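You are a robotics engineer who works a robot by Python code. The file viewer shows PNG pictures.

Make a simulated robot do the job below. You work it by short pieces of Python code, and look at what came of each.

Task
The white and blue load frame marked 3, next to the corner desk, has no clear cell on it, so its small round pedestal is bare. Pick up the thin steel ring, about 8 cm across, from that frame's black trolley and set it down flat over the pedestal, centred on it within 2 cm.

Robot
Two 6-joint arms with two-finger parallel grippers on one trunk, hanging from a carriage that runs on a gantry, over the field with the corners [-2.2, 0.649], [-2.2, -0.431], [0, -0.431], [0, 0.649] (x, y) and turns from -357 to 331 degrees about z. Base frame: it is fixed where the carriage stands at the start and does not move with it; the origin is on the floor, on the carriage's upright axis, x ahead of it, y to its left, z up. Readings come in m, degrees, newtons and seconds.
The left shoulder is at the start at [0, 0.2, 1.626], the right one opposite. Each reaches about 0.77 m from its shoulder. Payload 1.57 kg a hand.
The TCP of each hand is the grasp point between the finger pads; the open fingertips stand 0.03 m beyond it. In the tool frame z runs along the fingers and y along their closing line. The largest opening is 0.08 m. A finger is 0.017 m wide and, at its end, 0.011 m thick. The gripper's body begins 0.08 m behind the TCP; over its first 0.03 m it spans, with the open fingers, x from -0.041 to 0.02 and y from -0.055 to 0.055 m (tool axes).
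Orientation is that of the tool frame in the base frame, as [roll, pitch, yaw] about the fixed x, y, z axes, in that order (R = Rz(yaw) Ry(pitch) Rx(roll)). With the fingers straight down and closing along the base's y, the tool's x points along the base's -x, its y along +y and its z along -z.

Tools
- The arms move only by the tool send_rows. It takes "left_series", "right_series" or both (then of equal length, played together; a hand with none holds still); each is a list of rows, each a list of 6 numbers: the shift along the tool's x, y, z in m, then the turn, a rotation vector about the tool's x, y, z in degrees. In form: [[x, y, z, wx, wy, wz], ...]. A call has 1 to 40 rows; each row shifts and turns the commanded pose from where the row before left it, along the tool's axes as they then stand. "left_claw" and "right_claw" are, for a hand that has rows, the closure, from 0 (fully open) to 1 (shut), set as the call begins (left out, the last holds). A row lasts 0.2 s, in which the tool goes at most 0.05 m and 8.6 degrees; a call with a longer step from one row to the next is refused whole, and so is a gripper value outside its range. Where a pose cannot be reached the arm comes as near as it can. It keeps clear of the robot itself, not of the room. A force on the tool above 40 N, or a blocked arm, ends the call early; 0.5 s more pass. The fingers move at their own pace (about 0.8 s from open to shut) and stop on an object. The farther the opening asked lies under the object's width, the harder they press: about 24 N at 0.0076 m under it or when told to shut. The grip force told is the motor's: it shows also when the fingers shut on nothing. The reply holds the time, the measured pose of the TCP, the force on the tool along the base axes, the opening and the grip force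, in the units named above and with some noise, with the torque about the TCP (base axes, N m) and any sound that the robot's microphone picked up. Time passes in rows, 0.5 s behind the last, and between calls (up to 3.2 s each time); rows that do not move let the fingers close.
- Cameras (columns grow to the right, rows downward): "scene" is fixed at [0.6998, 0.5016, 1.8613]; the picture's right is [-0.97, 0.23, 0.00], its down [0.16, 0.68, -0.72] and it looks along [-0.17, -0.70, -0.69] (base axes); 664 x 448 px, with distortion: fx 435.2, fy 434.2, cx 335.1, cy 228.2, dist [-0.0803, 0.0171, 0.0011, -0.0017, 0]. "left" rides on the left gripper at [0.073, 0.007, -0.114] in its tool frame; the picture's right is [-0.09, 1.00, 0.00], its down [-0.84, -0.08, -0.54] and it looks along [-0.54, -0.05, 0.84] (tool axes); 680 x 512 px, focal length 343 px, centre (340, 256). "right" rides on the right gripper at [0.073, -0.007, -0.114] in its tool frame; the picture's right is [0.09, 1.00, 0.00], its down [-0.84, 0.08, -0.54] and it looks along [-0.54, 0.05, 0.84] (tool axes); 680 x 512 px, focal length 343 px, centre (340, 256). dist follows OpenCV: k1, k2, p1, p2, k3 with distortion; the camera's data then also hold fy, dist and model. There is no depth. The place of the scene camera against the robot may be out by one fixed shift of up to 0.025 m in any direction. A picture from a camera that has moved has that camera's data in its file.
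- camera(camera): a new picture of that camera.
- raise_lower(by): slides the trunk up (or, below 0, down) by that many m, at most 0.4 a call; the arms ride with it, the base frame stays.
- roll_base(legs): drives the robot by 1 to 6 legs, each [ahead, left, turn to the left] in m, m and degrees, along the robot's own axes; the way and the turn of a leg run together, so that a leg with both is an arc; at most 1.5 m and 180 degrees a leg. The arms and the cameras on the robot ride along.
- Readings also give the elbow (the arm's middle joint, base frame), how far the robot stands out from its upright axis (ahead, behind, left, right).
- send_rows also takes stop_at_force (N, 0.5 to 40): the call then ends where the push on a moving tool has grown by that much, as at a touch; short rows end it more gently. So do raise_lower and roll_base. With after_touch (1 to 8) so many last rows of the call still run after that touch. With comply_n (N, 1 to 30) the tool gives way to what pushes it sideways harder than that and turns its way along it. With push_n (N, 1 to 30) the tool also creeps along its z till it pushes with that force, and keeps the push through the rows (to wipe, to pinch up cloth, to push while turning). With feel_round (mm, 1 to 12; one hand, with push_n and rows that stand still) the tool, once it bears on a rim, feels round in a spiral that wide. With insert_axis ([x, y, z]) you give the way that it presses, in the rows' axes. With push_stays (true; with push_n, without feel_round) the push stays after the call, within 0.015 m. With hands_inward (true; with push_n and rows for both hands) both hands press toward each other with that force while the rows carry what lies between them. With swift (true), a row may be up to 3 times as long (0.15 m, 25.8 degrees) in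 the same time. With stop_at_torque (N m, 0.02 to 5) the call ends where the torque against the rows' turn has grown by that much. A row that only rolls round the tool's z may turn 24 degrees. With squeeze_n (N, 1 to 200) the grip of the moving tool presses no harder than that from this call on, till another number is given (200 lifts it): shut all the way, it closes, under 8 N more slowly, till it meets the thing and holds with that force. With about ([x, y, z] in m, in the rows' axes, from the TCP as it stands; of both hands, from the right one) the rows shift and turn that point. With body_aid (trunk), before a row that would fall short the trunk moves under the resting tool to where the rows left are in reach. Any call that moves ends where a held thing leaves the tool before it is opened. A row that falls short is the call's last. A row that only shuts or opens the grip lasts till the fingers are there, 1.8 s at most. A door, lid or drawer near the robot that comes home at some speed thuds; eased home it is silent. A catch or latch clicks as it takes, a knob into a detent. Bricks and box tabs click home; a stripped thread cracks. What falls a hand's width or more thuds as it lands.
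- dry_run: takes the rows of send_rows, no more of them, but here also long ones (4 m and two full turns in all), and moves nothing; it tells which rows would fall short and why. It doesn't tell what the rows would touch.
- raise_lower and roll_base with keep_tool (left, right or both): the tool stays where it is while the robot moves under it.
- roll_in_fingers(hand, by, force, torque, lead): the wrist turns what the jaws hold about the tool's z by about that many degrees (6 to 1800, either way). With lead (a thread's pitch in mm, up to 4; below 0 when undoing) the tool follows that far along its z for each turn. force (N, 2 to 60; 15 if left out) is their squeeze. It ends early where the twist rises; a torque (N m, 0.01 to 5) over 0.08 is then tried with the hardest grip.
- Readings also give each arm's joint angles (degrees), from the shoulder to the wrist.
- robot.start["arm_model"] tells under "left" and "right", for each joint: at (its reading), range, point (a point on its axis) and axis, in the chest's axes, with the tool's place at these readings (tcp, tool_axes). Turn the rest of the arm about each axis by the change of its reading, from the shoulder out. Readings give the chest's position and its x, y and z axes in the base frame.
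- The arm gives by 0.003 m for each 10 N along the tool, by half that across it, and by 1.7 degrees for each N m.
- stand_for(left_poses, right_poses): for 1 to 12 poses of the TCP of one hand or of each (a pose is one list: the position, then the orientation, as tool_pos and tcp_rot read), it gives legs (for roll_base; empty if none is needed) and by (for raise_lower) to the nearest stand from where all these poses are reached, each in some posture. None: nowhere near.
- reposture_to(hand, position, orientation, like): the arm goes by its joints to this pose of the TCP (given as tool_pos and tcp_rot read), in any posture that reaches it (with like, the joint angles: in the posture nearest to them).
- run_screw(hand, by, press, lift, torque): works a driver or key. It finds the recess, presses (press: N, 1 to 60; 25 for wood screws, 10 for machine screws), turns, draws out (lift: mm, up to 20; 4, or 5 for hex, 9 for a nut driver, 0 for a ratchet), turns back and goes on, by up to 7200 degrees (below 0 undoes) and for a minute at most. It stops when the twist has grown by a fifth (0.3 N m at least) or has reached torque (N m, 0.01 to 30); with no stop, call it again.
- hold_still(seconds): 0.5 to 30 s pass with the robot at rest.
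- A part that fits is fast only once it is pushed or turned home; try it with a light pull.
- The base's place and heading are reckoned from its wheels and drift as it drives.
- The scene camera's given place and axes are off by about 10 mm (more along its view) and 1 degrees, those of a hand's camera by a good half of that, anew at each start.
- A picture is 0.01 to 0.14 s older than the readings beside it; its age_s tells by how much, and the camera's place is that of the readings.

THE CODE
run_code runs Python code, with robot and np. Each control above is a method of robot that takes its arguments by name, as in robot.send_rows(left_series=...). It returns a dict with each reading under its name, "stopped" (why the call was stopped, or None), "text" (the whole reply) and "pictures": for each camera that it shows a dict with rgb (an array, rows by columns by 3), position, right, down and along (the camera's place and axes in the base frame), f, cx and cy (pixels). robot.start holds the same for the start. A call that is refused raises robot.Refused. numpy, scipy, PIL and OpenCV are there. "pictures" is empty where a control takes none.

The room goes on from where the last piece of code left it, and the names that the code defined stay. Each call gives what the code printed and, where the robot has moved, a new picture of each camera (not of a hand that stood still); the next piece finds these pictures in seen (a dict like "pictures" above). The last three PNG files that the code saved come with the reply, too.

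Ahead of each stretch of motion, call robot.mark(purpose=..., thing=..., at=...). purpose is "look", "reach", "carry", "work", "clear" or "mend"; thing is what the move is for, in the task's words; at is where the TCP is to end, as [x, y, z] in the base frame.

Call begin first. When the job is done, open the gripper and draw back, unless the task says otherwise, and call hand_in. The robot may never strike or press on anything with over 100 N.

Request:
begin()

```text
The code runs in /workdir/runs/start0.
time: 0.0
left_tool_pos: [0.3214, 0.1991, 0.9999]
left_tcp_rot: [-180.0, 28.7, 179.9]
left_ft_force: [0.1, 0.5, 0.3]
left_ft_torque: [0.0, 0.01, -0.02]
left_grip_width: 0.08
left_finger_force: 0.1
left_joint angles: [0.0, -4.4, 0.0, 71.1, 0.0, -38.0, -0.1]
left_elbow: [0.0094, 0.1991, 1.3199]
right_tool_pos: [0.3509, -0.2964, 0.9994]
right_tcp_rot: [-180.0, 0.0, 180.0]
right_ft_force: [0.4, 0.0, -0.1]
right_ft_torque: [-0.01, -0.01, 0.02]
right_grip_width: 0.08
right_finger_force: 0.0
right_joint angles: [15.4, 32.2, 0.0, 22.8, 0.0, -55.0, -15.4]
right_elbow: [0.1823, -0.2488, 1.3867]
trunk travel left (down, up): [-0.625, 0.011]
robot x, y, heading: [0.0012, -0.0005, 0.1]
stands out: [0.396, 0.094, 0.263, 0.351]
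chest position: [-0.0006, -0.001, 1.6263]
chest axes: [[1.0, 0.0, 0.0], [0.0, 1.0, 0.0], [0.0, 0.0, 1.0]]
at 0 s; pictures: scene, right, left
```

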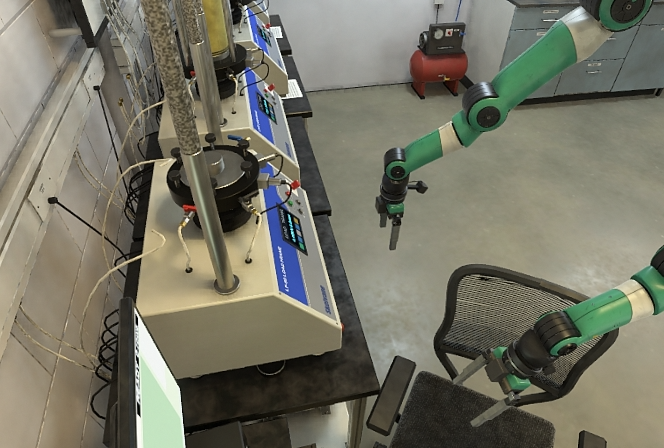

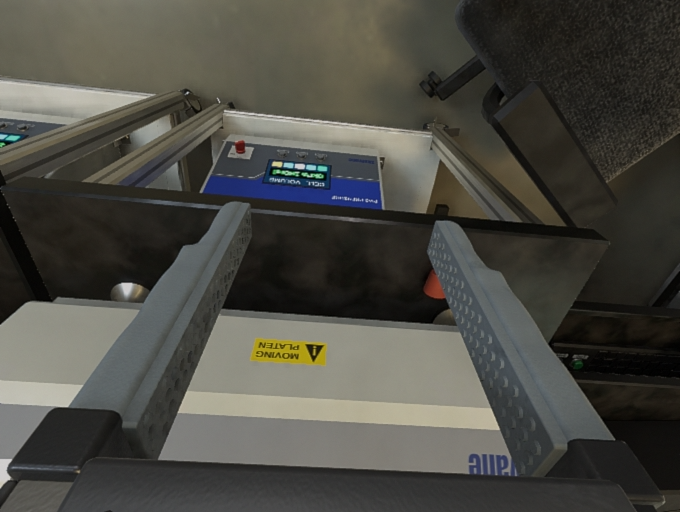

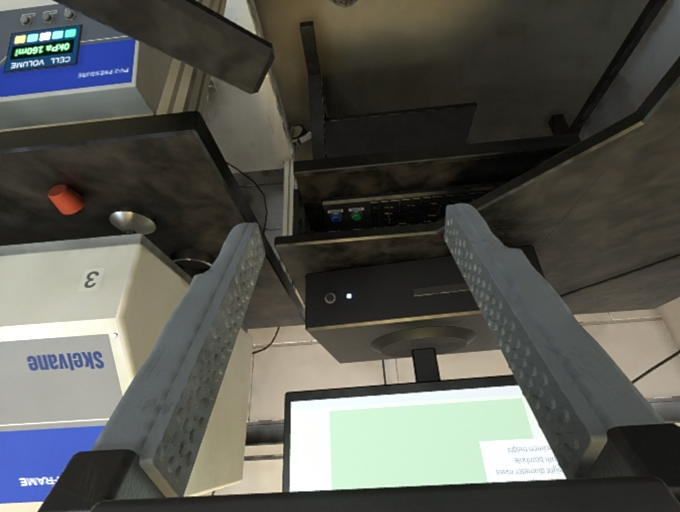

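```python
from PIL import Image
import json
s=robot.start
print(s.keys())
for k,p in s['pictures'].items():
    print(k,{a:b for a,b in p.items() if a!='rgb'})
print(s['arm_model'])
def crop(p,box,sc,name):
    im=Image.fromarray(p['rgb']).crop(box); im=im.resize((im.width*sc,im.height*sc),Image.BICUBIC); im.save(name)
P=s['pictures']
crop(P['scene'],(130,100,330,300),5,'a.png')
crop(P['scene'],(200,290,400,440),5,'b.png')
crop(P['left'],(30,140,290,340),4,'c.png')
```

```text
dict_keys(['stopped', 'text', 'time', 'left_tool_pos', 'left_tcp_rot', 'left_ft_force', 'left_ft_torque', 'left_grip_width', 'left_finger_force', 'left_joint angles', 'left_elbow', 'right_tool_pos', 'right_tcp_rot', 'right_ft_force', 'right_ft_torque', 'right_grip_width', 'right_finger_force', 'right_joint angles', 'right_elbow', 'trunk travel left (down, up)', 'robot x, y, heading', 'stands out', 'chest position', 'chest axes', 'pictures', 'arm_model'])
scene {'position': array([0.6998, 0.5016, 1.8613]), 'right': array([-0.973 ,  0.2306,  0.    ]), 'down': array([ 0.1602,  0.6759, -0.7194]), 'along': array([-0.1659, -0.7   , -0.6946]), 'f': 435.2, 'cx': 335.1, 'cy': 228.2, 'fy': 434.2, 'dist': array([-0.0803,  0.0171,  0.0011, -0.0017,  0.    ]), 'model': 'radial', 'age_s': 0.092}
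right {'position': array([ 0.2773, -0.3043,  1.1142]), 'right': array([-9.240e-02,  9.957e-01, -6.000e-04]), 'down': array([0.8365, 0.078 , 0.5425]), 'along': array([ 0.5402,  0.0497, -0.84  ]), 'f': 342.8, 'cx': 340.0, 'cy': 256.0, 'age_s': 0.096}
left {'position': array([0.2025, 0.2063, 1.0668]), 'right': array([0.0802, 0.9959, 0.0431]), 'down': array([ 0.4739, -0.0761,  0.8773]), 'along': array([ 0.8769, -0.0499, -0.4781]), 'f': 342.8, 'cx': 340.0, 'cy': 256.0, 'age_s': 0.083}
{'left': {'at': [-0.01, -4.4, 0.0, 71.13, 0.04, -38.05, -0.07], 'range': [[-107.0, 107.0], [-66.0, 124.0], [0.0, 0.0], [2.0, 147.0], [-164.0, 164.0], [-55.0, 115.0], [-172.0, 172.0]], 'point': [[0.0, 0.1996, 0.0952], [0.0, 0.1996, 0.0], [-0.007, 0.1996, -0.0906], [0.0101, 0.1996, -0.3046], [0.066, 0.1996, -0.365], [0.2129, 0.1995, -0.4281], [0.2465, 0.1995, -0.4895]], 'axis': [[0.0, 0.0, 1.0], [-0.0002, -1.0, 0.0], [0.0, 0.0, 0.0], [-0.0002, -1.0, 0.0], [-0.9187, 0.0001, 0.395], [0.0001, -1.0, 0.0006], [-0.48, 0.0005, 0.8772]], 'slides': [False, False, False, False, False, False, False], 'tcp': [0.3209, 0.1994, -0.6255], 'tool_axes': [[-0.8772, 0.0008, -0.48], [0.0009, 1.0, 0.0], [0.48, -0.0005, -0.8772]]}, 'right': {'at': [15.43, 32.16, 0.0, 22.84, 0.0, -55.0, -15.43], 'range': [[-107.0, 107.0], [-66.0, 124.0], [0.0, 0.0], [2.0, 147.0], [-164.0, 164.0], [-55.0, 115.0], [-172.0, 172.0]], 'point': [[0.0, -0.1996, 0.0952], [0.0, -0.1996, 0.0], [0.0466, -0.2124, -0.0769], [0.1827, -0.25, -0.2386], [0.2236, -0.2613, -0.3091], [0.3499, -0.2961, -0.4008], [0.3499, -0.2961, -0.4708]], 'axis': [[0.0, 0.0, -1.0], [-0.2661, -0.964, 0.0], [0.0, 0.0, 0.0], [-0.2661, -0.964, 0.0], [0.7897, -0.218, -0.5735], [-0.266, -0.964, 0.0001], [0.0001, -0.0001, -1.0]], 'slides': [False, False, False, False, False, False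, False], 'tcp': [0.3499, -0.2962, -0.6258], 'tool_axes': [[-1.0, 0.0, -0.0001], [0.0, 1.0, -0.0001], [0.0001, -0.0001, -1.0]]}}
at 0 s; pictures: a.png, b.png, c.png
```

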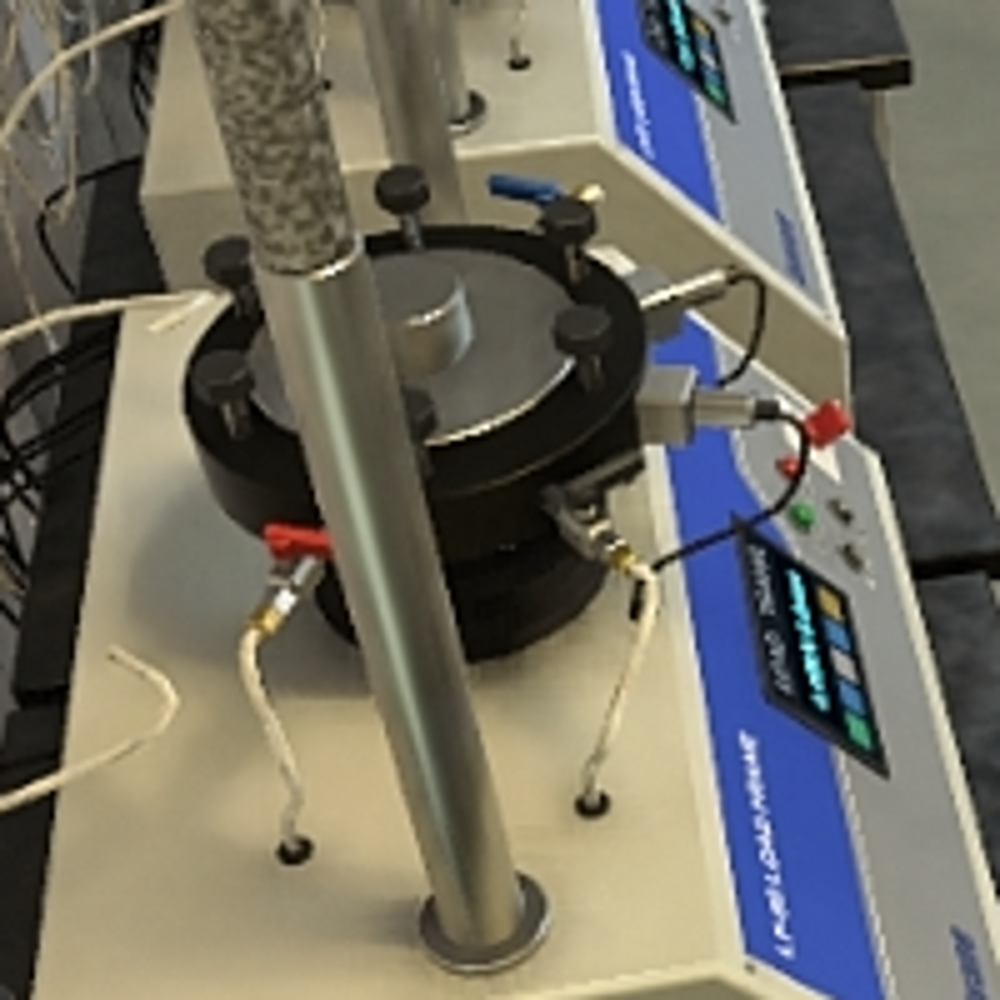

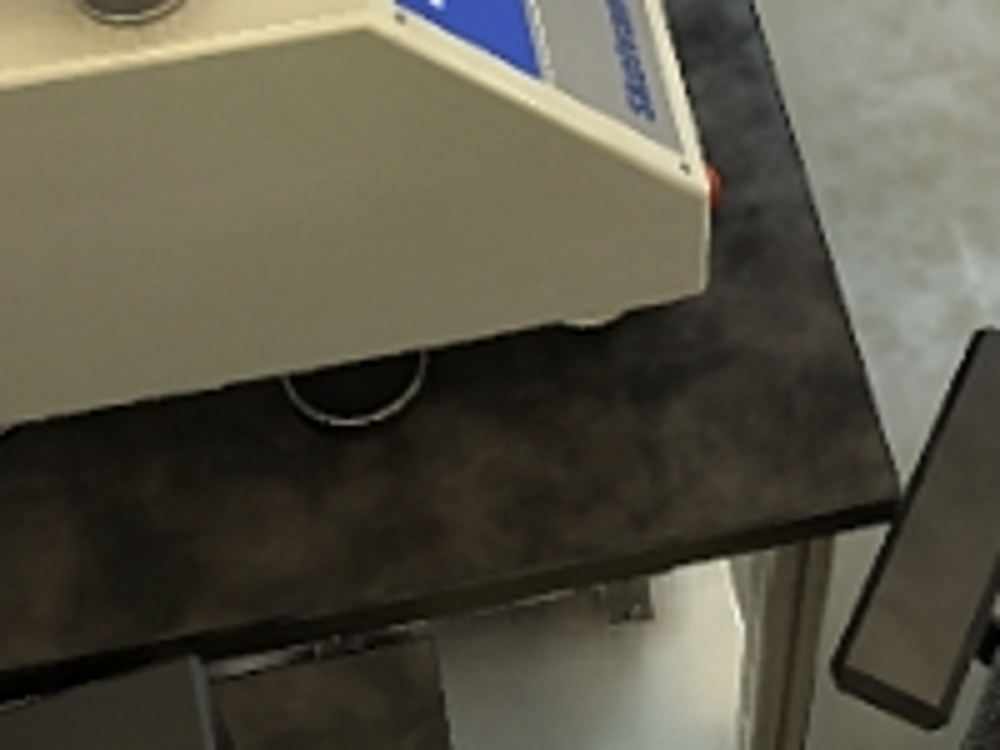

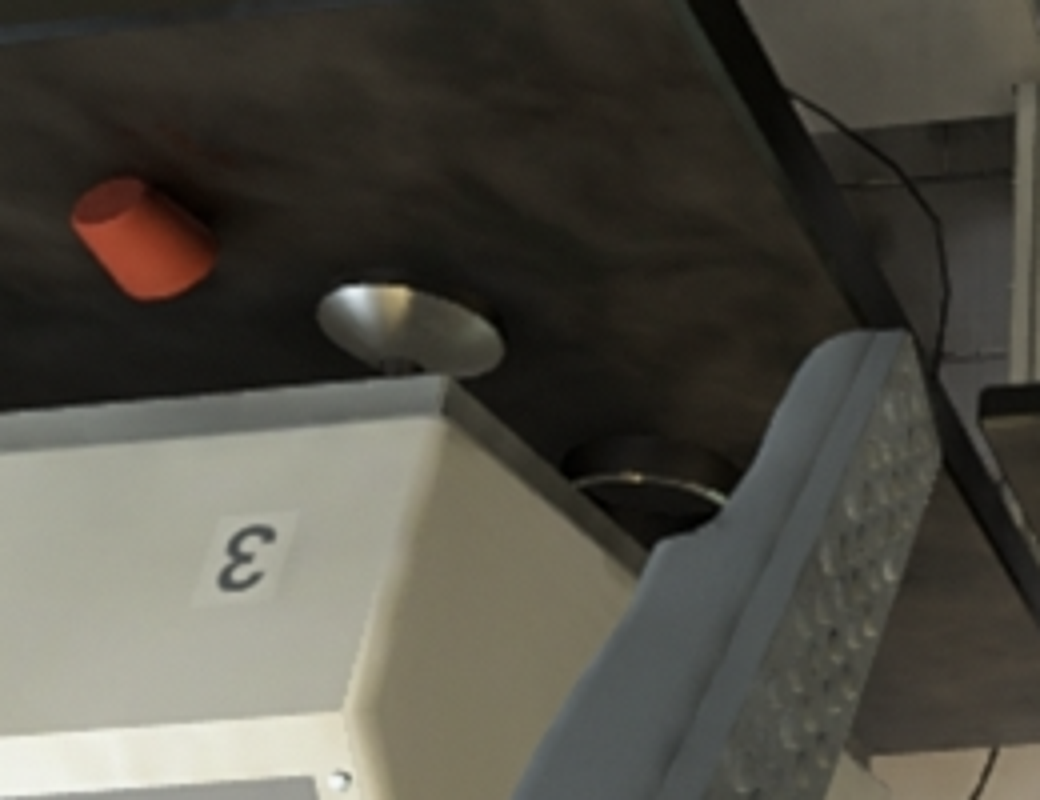

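```python
import cv2
from scipy.spatial.transform import Rotation as Rot
def ray(p,u,v):
    if 'dist' in p and p.get('dist') is not None:
        K=np.array([[p['f'],0,p['cx']],[0,p.get('fy',p['f']),p['cy']],[0,0,1.]])
        x,y=cv2.undistortPoints(np.array([[[u,v]]],float),K,np.array(p['dist'],float))[0,0]
    else:
        x,y=(u-p['cx'])/p['f'],(v-p['cy'])/p['f']
    d=x*np.array(p['right'])+y*np.array(p['down'])+np.array(p['along'])
    return np.array(p['position']),d/np.linalg.norm(d)
def proj(p,X):
    X=np.atleast_2d(X)-np.array(p['position'])
    c=np.stack([X@p['right'],X@p['down'],X@p['along']],1)
    K=np.array([[p['f'],0,p['cx']],[0,p.get('fy',p['f']),p['cy']],[0,0,1.]])
    d=np.array(p['dist'],float) if p.get('dist') is not None else np.zeros(5)
    return cv2.projectPoints(c.reshape(-1,1,3),np.zeros(3),np.zeros(3),K,d)[0].reshape(-1,2)
def tri(*obs):
    A=np.zeros((3,3));b=np.zeros(3);R=[]
    for p,u,v in obs:
        o,d=ray(p,u,v);M=np.eye(3)-np.outer(d,d);A+=M;b+=M@o;R.append((o,M))
    X=np.linalg.solve(A,b)
    return X.round(4),[round(float(np.linalg.norm(M@(X-o))),4) for o,M in R]
def onz(p,u,v,z):
    o,d=ray(p,u,v);return (o+d*(z-o[2])/d[2]).round(4)
S,L,Rr=P['scene'],P['left'],P['right']
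print('trolley corner',tri((S,380,389),(L,195,127),(Rr,610,243)))
print('frame bottom corner',tri((S,341,347.5),(L,141,243)))
print('frame front top corner',tri((S,341.5,328),(L,118,318)))
print('screw',tri((S,337,323.3),(L,114.7,335)))
crop(S,(240,340,300,390),16,'a.png')
crop(L,(150,90,310,300),5,'b.png')
crop(Rr,(400,190,660,400),4,'c.png')
```

```text
trolley corner (array([0.4577, 0.0312, 0.7597]), [0.013, 0.0101, 0.0054])
frame bottom corner (array([ 0.5491, -0.0704,  0.841 ]), [0.0097, 0.0097])
frame front top corner (array([ 0.5492, -0.0711,  0.9374]), [0.0072, 0.0072])
screw (array([ 0.5593, -0.077 ,  0.9533]), [0.0069, 0.0069])
at 0 s; pictures: a.png, b.png, c.png
```

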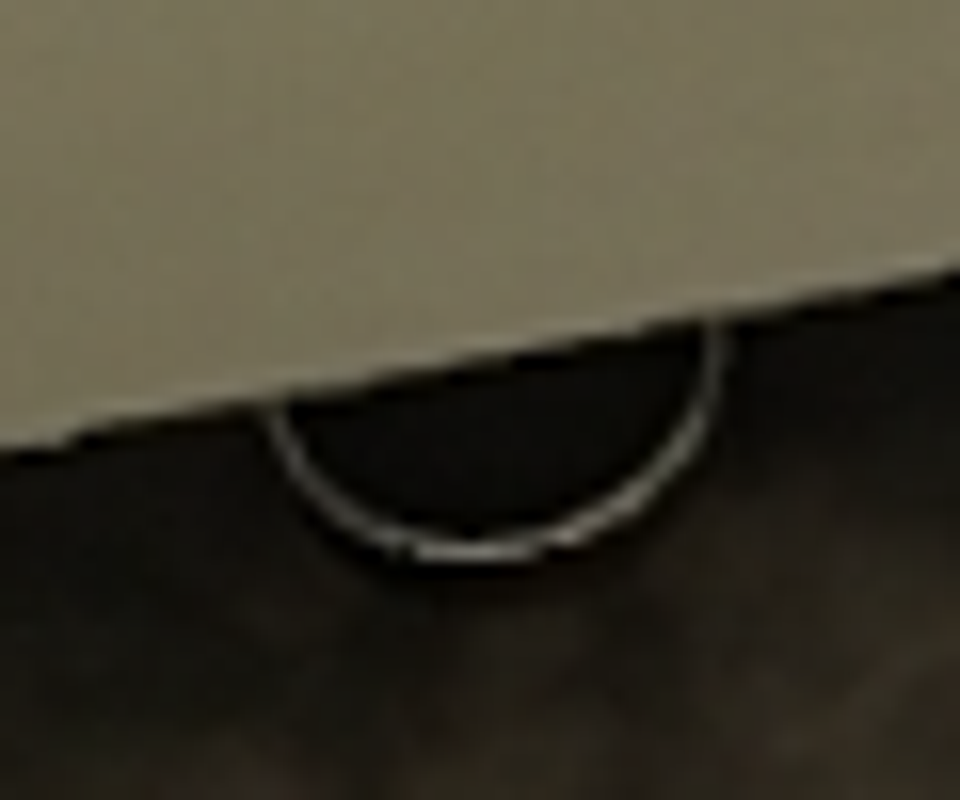

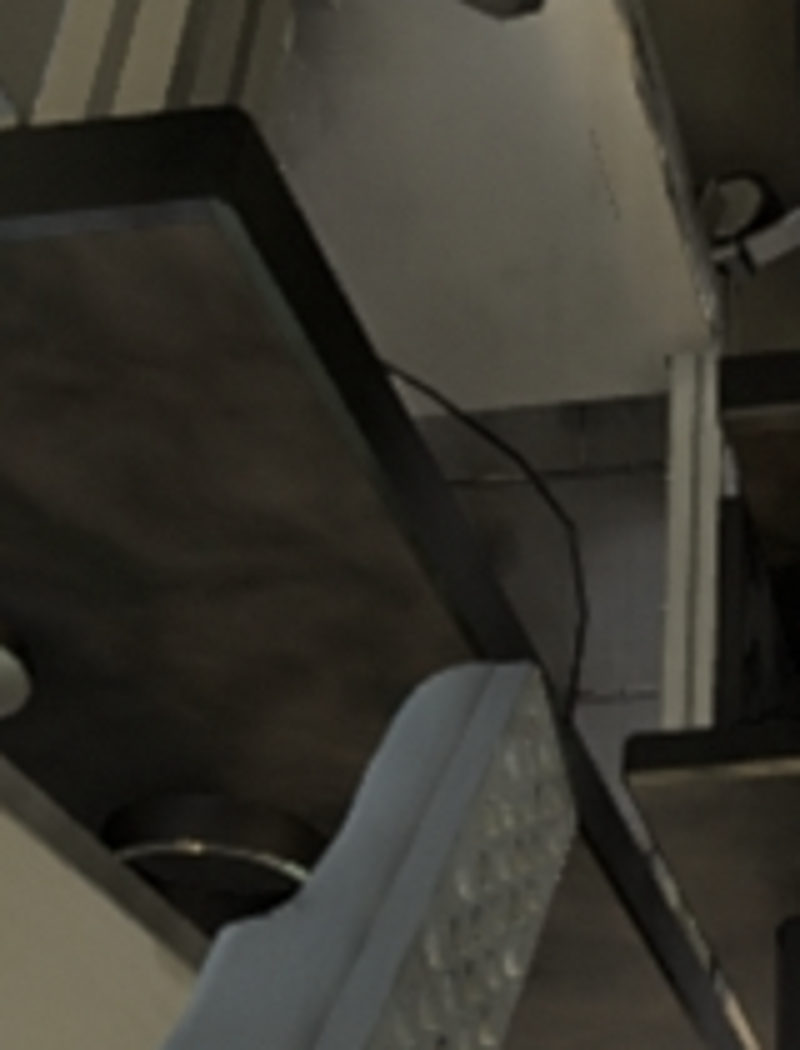

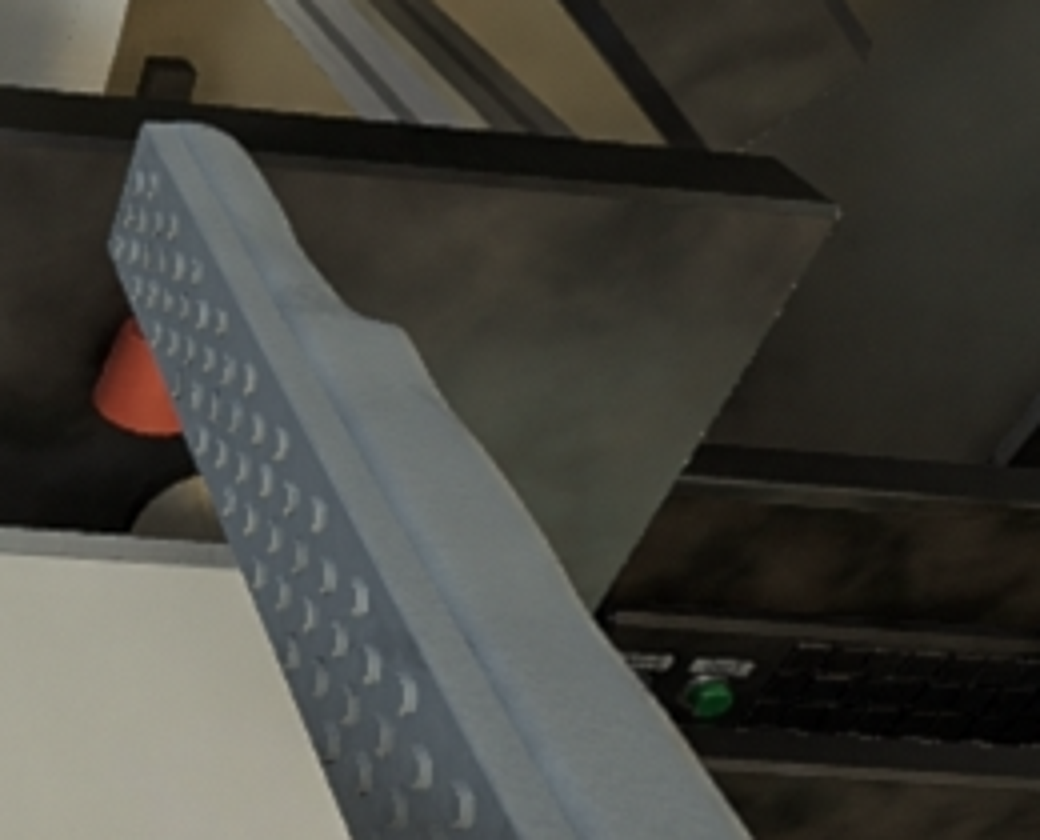

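```python
from PIL import ImageDraw
def cropg(p,box,sc,name,gamma=1.0,step=10,pts=None):
    a=p['rgb'].astype(float)/255
    a=(a**gamma*255).clip(0,255).astype(np.uint8)
    im=Image.fromarray(a).crop(box); im=im.resize((im.width*sc,im.height*sc),Image.BICUBIC)
    d=ImageDraw.Draw(im)
    for u in range((box[0]//step+1)*step,box[2],step):
        x=(u-box[0]+.5)*sc; d.line([(x,0),(x,8)],fill=(255,255,0)); d.text((x+2,8),str(u),fill=(255,255,0))
    for v in range((box[1]//step+1)*step,box[3],step):
        y=(v-box[1]+.5)*sc; d.line([(0,y),(8,y)],fill=(255,255,0)); d.text((10,y-4),str(v),fill=(255,255,0))
    if pts is not None:
        for u,v in pts:
            x=(u-box[0]+.5)*sc;y=(v-box[1]+.5)*sc; d.ellipse([x-1.5,y-1.5,x+1.5,y+1.5],fill=(255,0,255))
    im.save(name)
print(tri((L,194.7,130.1),(Rr,609,242)))
print(tri((L,197.5,110.7),(Rr,593.3,228.5)))
print(tri((L,356,216),(Rr,577,363.5)))
cropg(L,(0,0,260,260),4,'a.png',0.7,20)
cropg(L,(0,252,260,512),4,'b.png',1,20)
cropg(Rr,(190,100,530,500),3,'c.png',0.8,20)
```

```text
(array([0.4563, 0.0382, 0.757 ]), [0.0005, 0.0005])
(array([0.4546, 0.0371, 0.7267]), [0.0002, 0.0002])
(array([0.7759, 0.2099, 0.6634]), [0.0013, 0.0013])
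at 0 s; pictures: a.png, b.png, c.png
```

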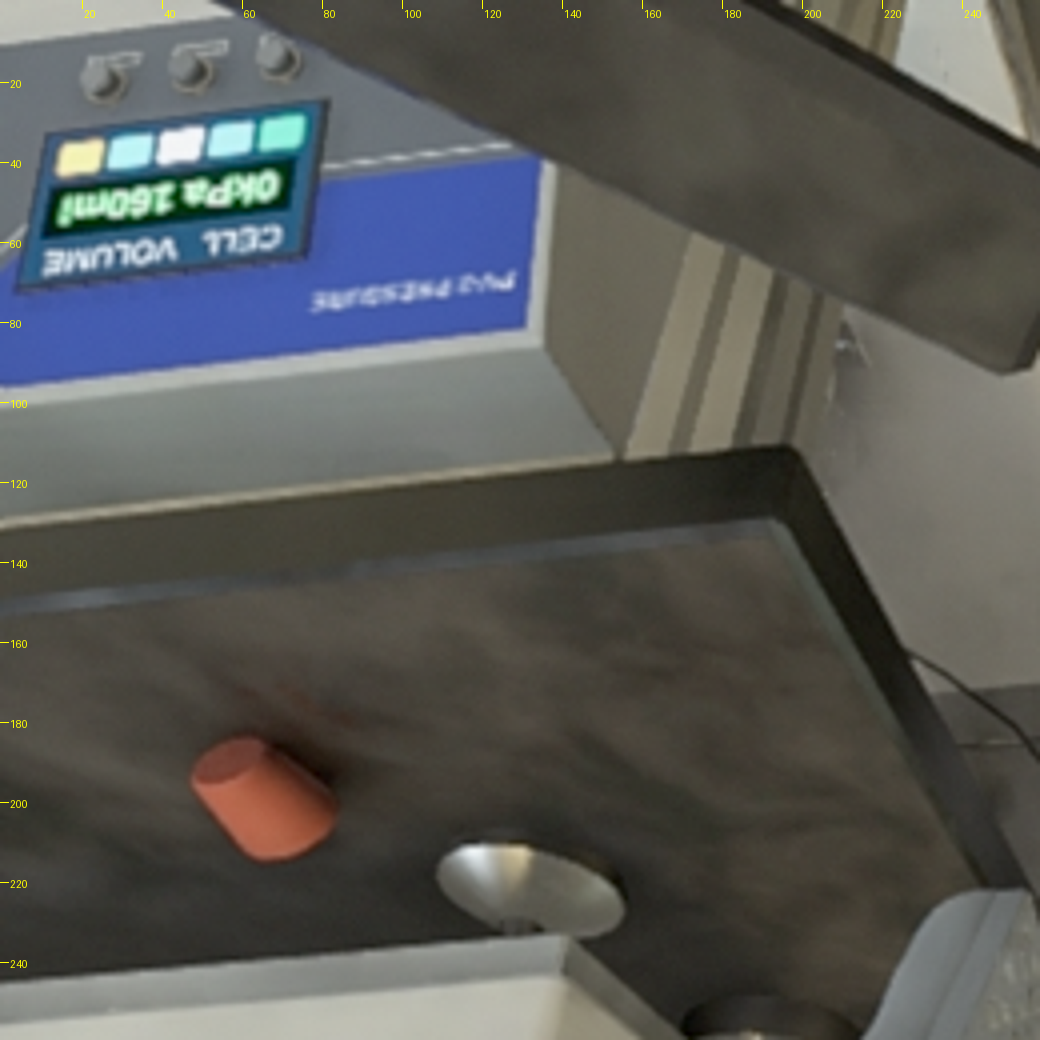

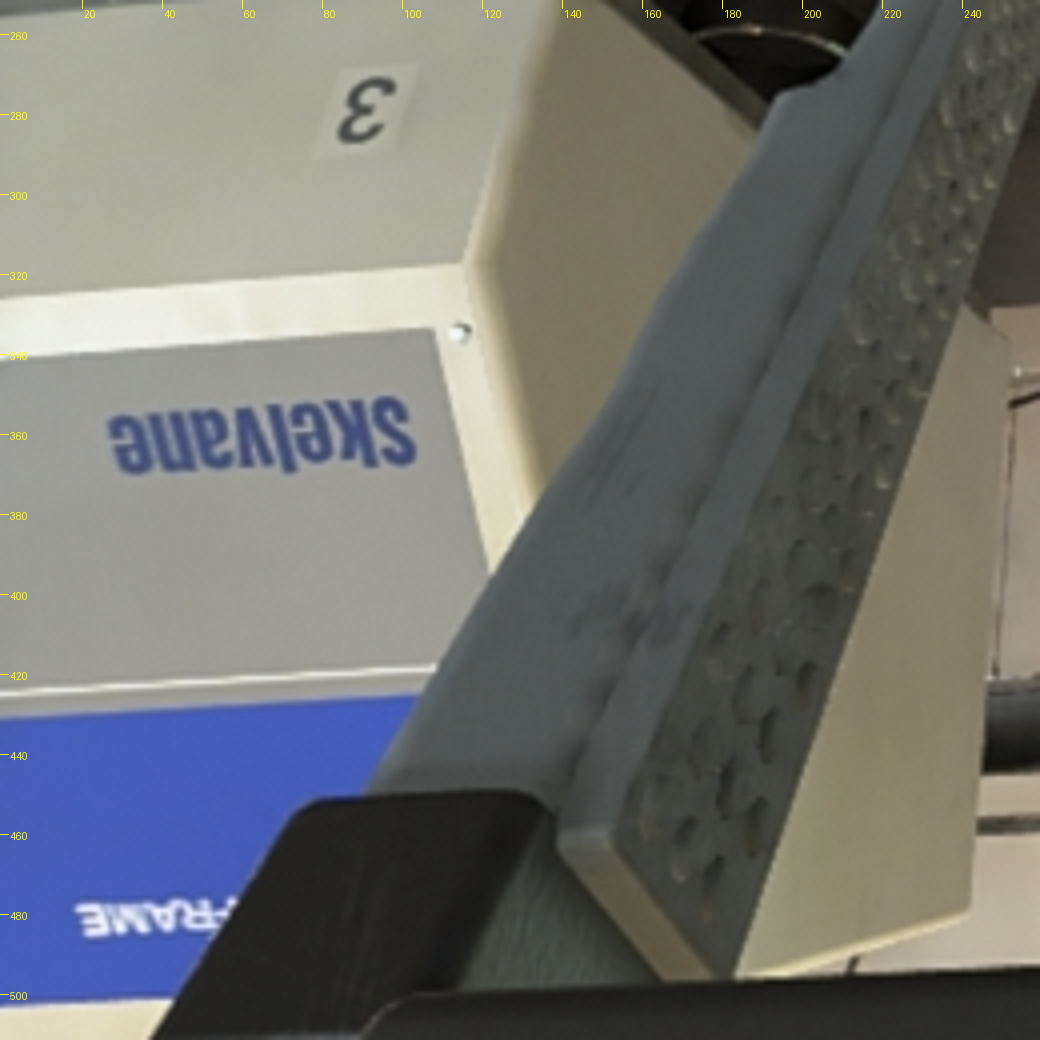

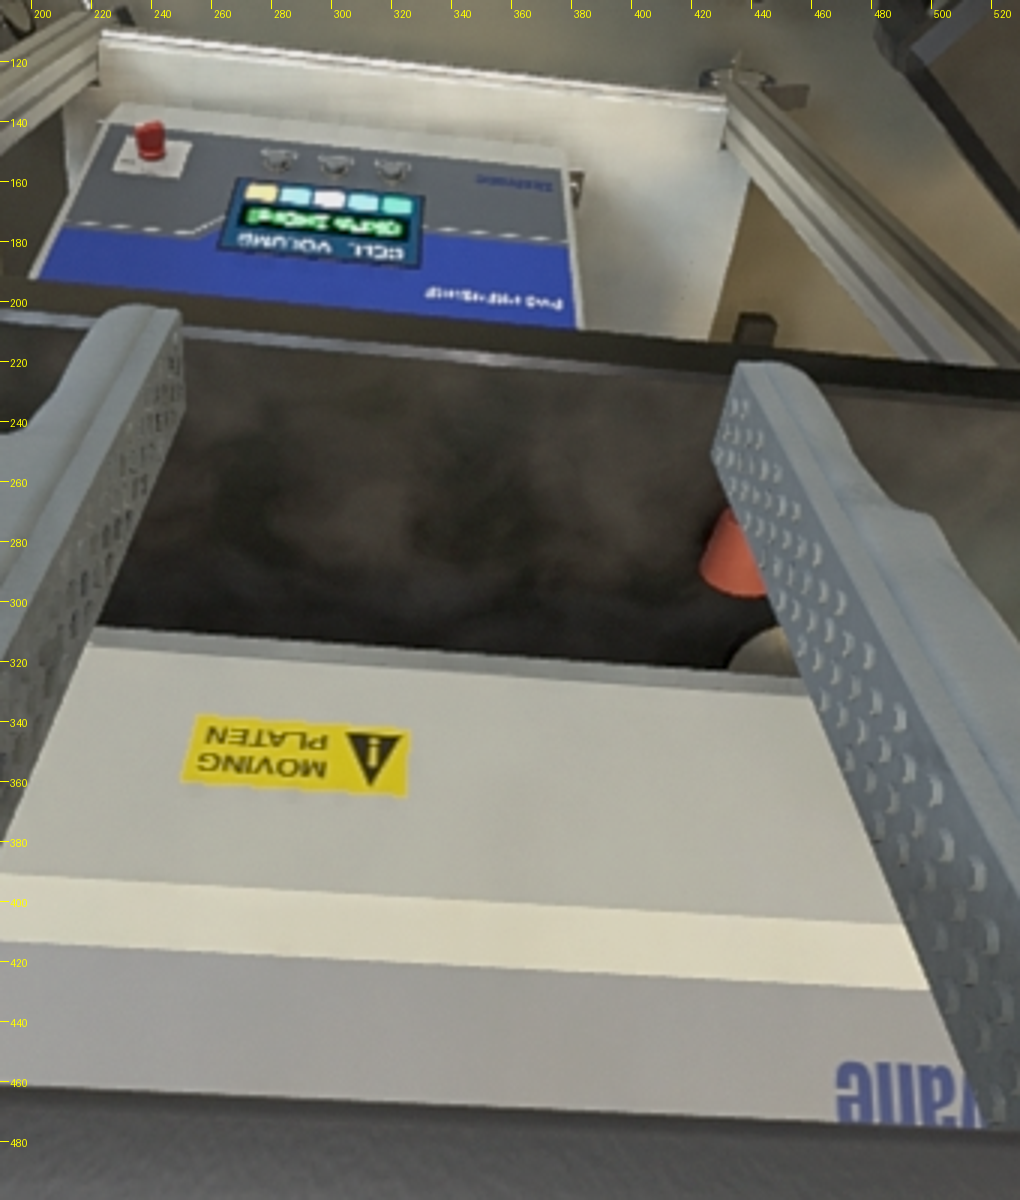

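```python
from scipy.optimize import least_squares
ringS=[(240+x/16-.5,340+y/16-.5) for x,y in [(278,420),(310,480),(360,522),(420,548),(480,552),(560,540),(630,497),(690,430),(715,370),(716,330)]]
ringL=[(150+x/5-.5,90+y/5-.5) for x,y in [(122,855),(150,850),(192,847),(230,851),(270,860),(302,876)]]
def fitc(pts):
    pts=np.array(pts)[:,:2];A=np.c_[2*pts,np.ones(len(pts))];s=np.linalg.lstsq(A,(pts**2).sum(1),rcond=None)[0]
    return s[:2].round(4),round(float(np.sqrt(s[2]+s[:2]@s[:2])),4)
for z in (0.77,0.78,0.79):
    print(z,fitc([onz(S,u,v,z) for u,v in ringS]),fitc([onz(L,u,v,z) for u,v in ringL]))
    print([onz(L,u,v,z) for u,v in ringL])
print('bottom',[onz(L,150+x/5-.5,90+y/5-.5,0.757) for x,y in [(105,828),(130,803),(190,793),(250,802),(320,835)]])
print('trolley S',onz(S,379.5,389.5,.757),onz(S,200,424,.757))
print('trolley L',onz(L,194.7,130.1,.757),onz(L,247,220,.757),onz(L,300,300,.757),onz(L,0,151,.757))
print('trolley R',onz(Rr,609,242,.757),onz(Rr,549,342,.757),onz(Rr,10,185,.757))
print('e', tri((L,30.5,362),(Rr,473,463)))
print('rear top corner',tri((L,241.5,479),(S,134.5,317)))
cropg(S,(110,120,360,400),4,'a.png',0.8,20)
cropg(S,(160,125,280,225),9,'b.png',0.8,10)
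cropg(S,(0,0,332,224),3,'c.png',0.8,20)
```

```text
0.77 (array([ 0.7345, -0.1242]), 0.0382) (array([ 0.7534, -0.1018]), 0.0399)
[array([ 0.7165, -0.1185,  0.77  ]), array([ 0.7145, -0.1073,  0.77  ]), array([ 0.7147, -0.0921,  0.77  ]), array([ 0.7197, -0.0806,  0.77  ]), array([ 0.7284, -0.0698,  0.77  ]), array([ 0.7421, -0.0639,  0.77  ])]
0.78 (array([ 0.7342, -0.1185]), 0.0379) (array([ 0.735 , -0.0914]), 0.0387)
[array([ 0.6992, -0.1076,  0.78  ]), array([ 0.6973, -0.0967,  0.78  ]), array([ 0.6975, -0.082 ,  0.78  ]), array([ 0.7022, -0.0709,  0.78  ]), array([ 0.7107, -0.0605,  0.78  ]), array([ 0.7239, -0.0547,  0.78  ])]
0.79 (array([ 0.7339, -0.1128]), 0.0376) (array([ 0.7163, -0.081 ]), 0.0373)
[array([ 0.6819, -0.0966,  0.79  ]), array([ 0.68  , -0.0861,  0.79  ]), array([ 0.6802, -0.072 ,  0.79  ]), array([ 0.6848, -0.0612,  0.79  ]), array([ 0.6929, -0.0512,  0.79  ]), array([ 0.7057, -0.0456,  0.79  ])]
bottom [array([ 0.7187, -0.1285,  0.757 ]), array([ 0.703 , -0.1111,  0.757 ]), array([ 0.6996, -0.0878,  0.757 ]), array([ 0.7087, -0.0704,  0.757 ]), array([ 0.7357, -0.0562,  0.757 ])]
trolley S [0.4636 0.0182 0.757 ] [0.9323 0.0044 0.757 ]
trolley L [0.4556 0.0382 0.757 ] [0.6313 0.0402 0.757 ] [0.9787 0.0592 0.757 ] [ 0.4584 -0.1917  0.757 ]
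trolley R [0.4568 0.0385 0.757 ] [0.6292 0.0387 0.757 ] [ 0.4484 -0.6514  0.757 ]
e (array([ 0.5656, -0.1664,  0.9705]), [0.0025, 0.0025])
rear top corner (array([ 0.9825, -0.0637,  1.1274]), [0.0125, 0.0125])
at 0 s; pictures: a.png, b.png, c.png
```

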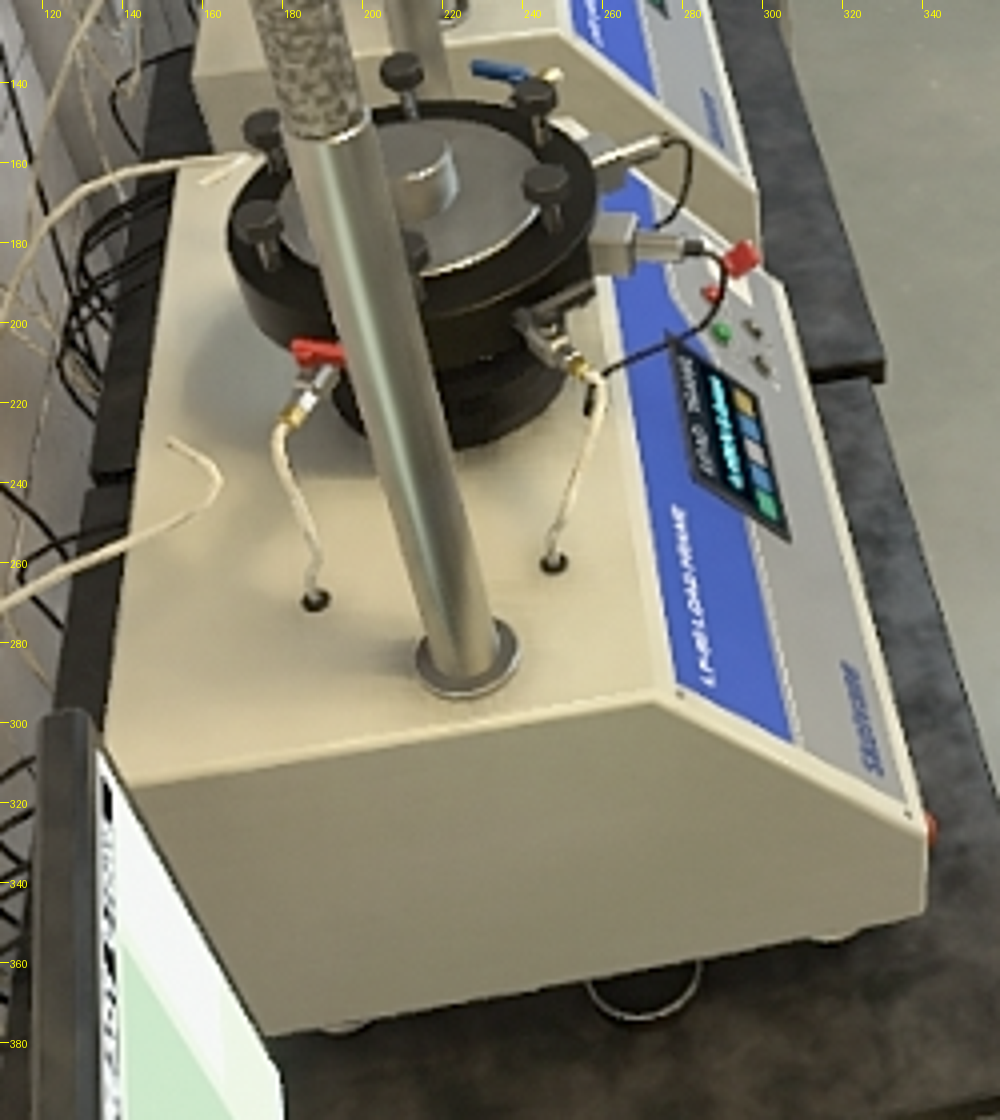

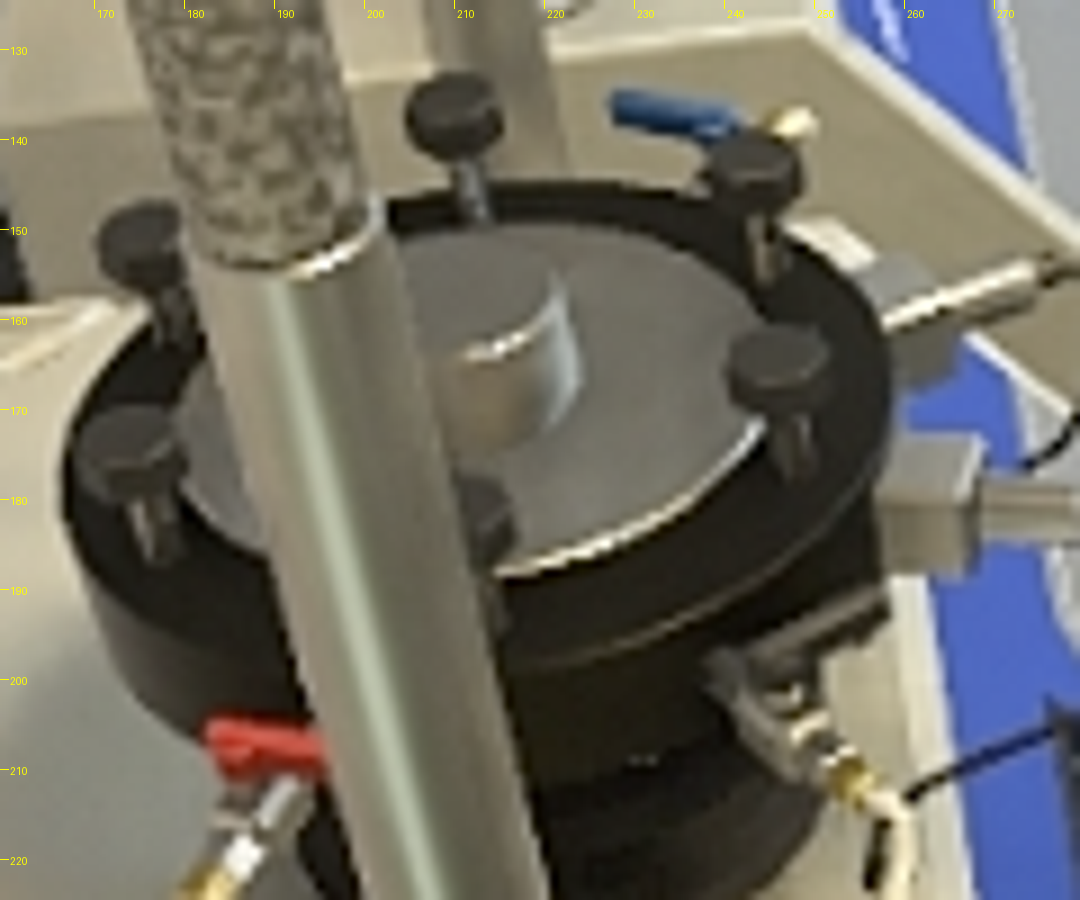

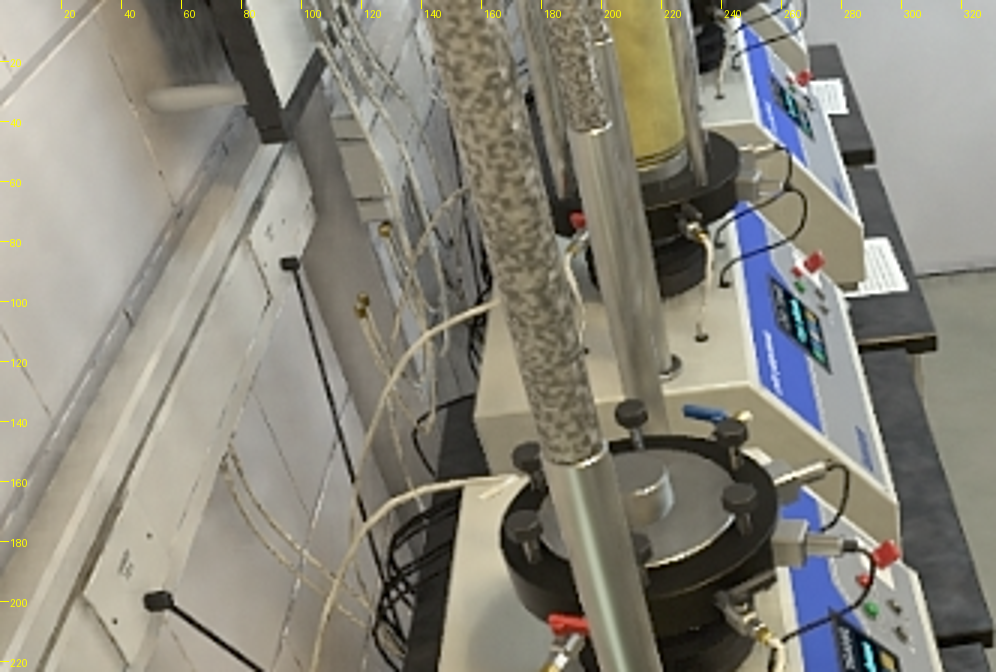

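```python
def adj(p,x):
    q=dict(p);Rm=Rot.from_rotvec(np.radians(x[3:6])).as_matrix()
    q['position']=np.array(p['position'])+x[:3]
    for k in('right','down','along'):q[k]=Rm@np.array(p[k])
    return q
obs=[
 [('S',379.5,389.5),('L',194.7,130.1),('R',609,242)],
 [('L',197.5,110.7),('R',593.3,228.5)],
 [('L',356,216),('R',577,363.5)],
 [('L',30.5,362),('R',473,463)],
 [('L',19.5,39),('R',277,163.5)],
 [('L',44.5,36),('R',299.3,165.5)],
 [('L',70,33),('R',322,168)],
 [('S',336.6,323),('L',114.5,334.5)],
 [('S',340.7,347.3),('L',140.5,242.8)],
 [('S',341.3,328),('L',118.5,317.5)],
 [('S',334.3,320.8),('L',107.8,333.3)],
]
C0={'S':S,'L':L,'R':Rr}
X0=np.array([tri(*[(C0[c],u,v) for c,u,v in o])[0] for o in obs])
def res(x):
    C={k:adj(C0[k],x[6*i:6*i+6]) for i,k in enumerate('SLR')}
    X=x[18:].reshape(-1,3);r=[]
    for o,Xi in zip(obs,X):
        for c,u,v in o:r+=list((proj(C[c],Xi)[0]-[u,v])/0.8)
    r+=list(x[:3]/0.015)+list(x[3:6]/0.7)
    for i in(6,12):r+=list(x[i:i+3]/0.004)+list(x[i+3:i+6]/0.4)
    return np.array(r)
sol=least_squares(res,np.r_[np.zeros(18),X0.ravel()],x_scale=np.r_[[.01]*3,[1]*3,[.01]*3,[1]*3,[.01]*3,[1]*3,[.01]*X0.size])
print(sol.x[:18].reshape(3,6).round(4));print(sol.x[18:].reshape(-1,3).round(4),sol.cost)
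S2,L2,R2=[adj(C0[k],sol.x[6*i:6*i+6]) for i,k in enumerate('SLR')]
def onp(p,u,v,ax,val):
    o,d=ray(p,u,v);return (o+d*(val-o[ax])/d[ax]).round(4)
Xs=sol.x[18:].reshape(-1,3);ys=Xs[8,1]
print('side pts',[onp(S2,u,v,1,ys) for u,v in[(340.7,347.3),(176,378),(273.5,295),(143,316)]])
print('side pts L',[onp(L2,u,v,1,ys) for u,v in[(141,233),(140.5,242.8),(241.5,479),(251,337),(190,277)]])
for z in (0.775,0.78,0.785):
    print(z,fitc([onz(S2,u,v,z) for u,v in ringS]),fitc([onz(L2,u,v,z) for u,v in ringL]))
```

```text
[[-5.300e-03  8.900e-03 -8.000e-03  5.275e-01  2.644e-01  1.028e-01]
 [ 2.100e-03  3.000e-04 -1.300e-03  2.161e-01  1.316e-01 -1.930e-01]
 [-1.700e-03 -9.000e-04  1.900e-03 -1.128e-01 -1.769e-01  2.470e-01]]
[[ 0.4556  0.0398  0.756 ]
 [ 0.454   0.0386  0.7258]
 [ 0.7727  0.2099  0.665 ]
 [ 0.5658 -0.1653  0.9693]
 [ 0.5436 -0.429   0.3289]
 [ 0.5438 -0.3771  0.3282]
 [ 0.5439 -0.3239  0.3287]
 [ 0.5498 -0.0625  0.9502]
 [ 0.5401 -0.0541  0.8412]
 [ 0.5396 -0.0553  0.935 ]
 [ 0.5529 -0.0729  0.9472]] 3.3918158136756977
side pts [array([ 0.5399, -0.0541,  0.8458]), array([ 0.9548, -0.0541,  0.8555]), array([ 0.6892, -0.0541,  1.1158]), array([ 0.9531, -0.0541,  1.1223])]
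side pts L [array([ 0.537 , -0.0541,  0.8288]), array([ 0.5406, -0.0541,  0.8406]), array([ 0.9809, -0.0541,  1.1164]), array([ 0.9709, -0.0541,  0.8391]), array([ 0.6648, -0.0541,  0.8285])]
0.775 (array([ 0.7248, -0.0947]), 0.0376) (array([ 0.7381, -0.0936]), 0.039)
0.78 (array([ 0.7247, -0.092 ]), 0.0375) (array([ 0.7289, -0.0884]), 0.0382)
0.785 (array([ 0.7245, -0.0892]), 0.0373) (array([ 0.7197, -0.0833]), 0.0376)
at 0 s; pictures: none, as the robot has not moved
```

```python
print('monitor BL',tri((S2,181,390),(L2,285,392)))
mb=tri((S2,181,390),(L2,285,392))[0]
print('monitor top',onp(S2,128,298,1,mb[1]),'bottom edge',onz(L2,513,376,mb[2]),onz(S2,186,447,mb[2]))
print('desk corner',tri((S2,240,422),(L2,275,242)))
print('tray corner',tri((S2,288,417),(L2,295,171)))
dz=tri((S2,240,422),(L2,275,242))[0][2]
print('desk',[onz(L2,u,v,dz) for u,v in[(445,233),(480,212),(645,122),(680,85)]])
print('pc base',[onz(L2,u,v,dz) for u,v in[(306,273),(533,246)]])
print('armrest',tri((S2,396,357),(R2,535,82)),tri((S2,367,425),(L2,257,92),(R2,617,207)))
zt=1.118
print('col base',onz(S2,226.5,283.5,zt),onz(S2,213.5,285,zt),onz(S2,239.5,281,zt))
print('top far',onz(S2,154,161,zt),onz(S2,251,150,zt))
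cropg(S,(430,230,664,448),4,'a.png',0.8,20)
cropg(S,(350,0,664,270),3,'b.png',0.8,20)
cropg(L,(260,100,680,512),2,'c.png',0.6,20)
```

```text
monitor BL (array([0.9138, 0.0422, 0.971 ]), [0.0005, 0.0005])
monitor top [0.9166 0.0422 1.2992] bottom edge [0.8871 0.4728 0.971 ] [0.904  0.1638 0.971 ]
desk corner (array([0.8305, 0.0222, 0.6779]), [0.0089, 0.0089])
tray corner (array([0.6956, 0.0579, 0.628 ]), [0.0482, 0.0482])
desk [array([0.8467, 0.3981, 0.6779]), array([0.778 , 0.4538, 0.6779]), array([0.5837, 0.6364, 0.6779]), array([0.5256, 0.6412, 0.6779])]
pc base [array([0.9867, 0.0716, 0.6779]), array([0.9391, 0.6202, 0.6779])]
armrest (array([ 0.3283, -0.0805,  0.659 ]), [0.0283, 0.0283]) (array([0.474 , 0.099 , 0.6663]), [0.0262, 0.0055, 0.0305])
col base [ 0.7836 -0.1049  1.118 ] [ 0.811  -0.1069  1.118 ] [ 0.7558 -0.1057  1.118 ]
top far [ 0.9662 -0.607   1.118 ] [ 0.6854 -0.5972  1.118 ]
at 0 s; pictures: a.png, b.png, c.png
```

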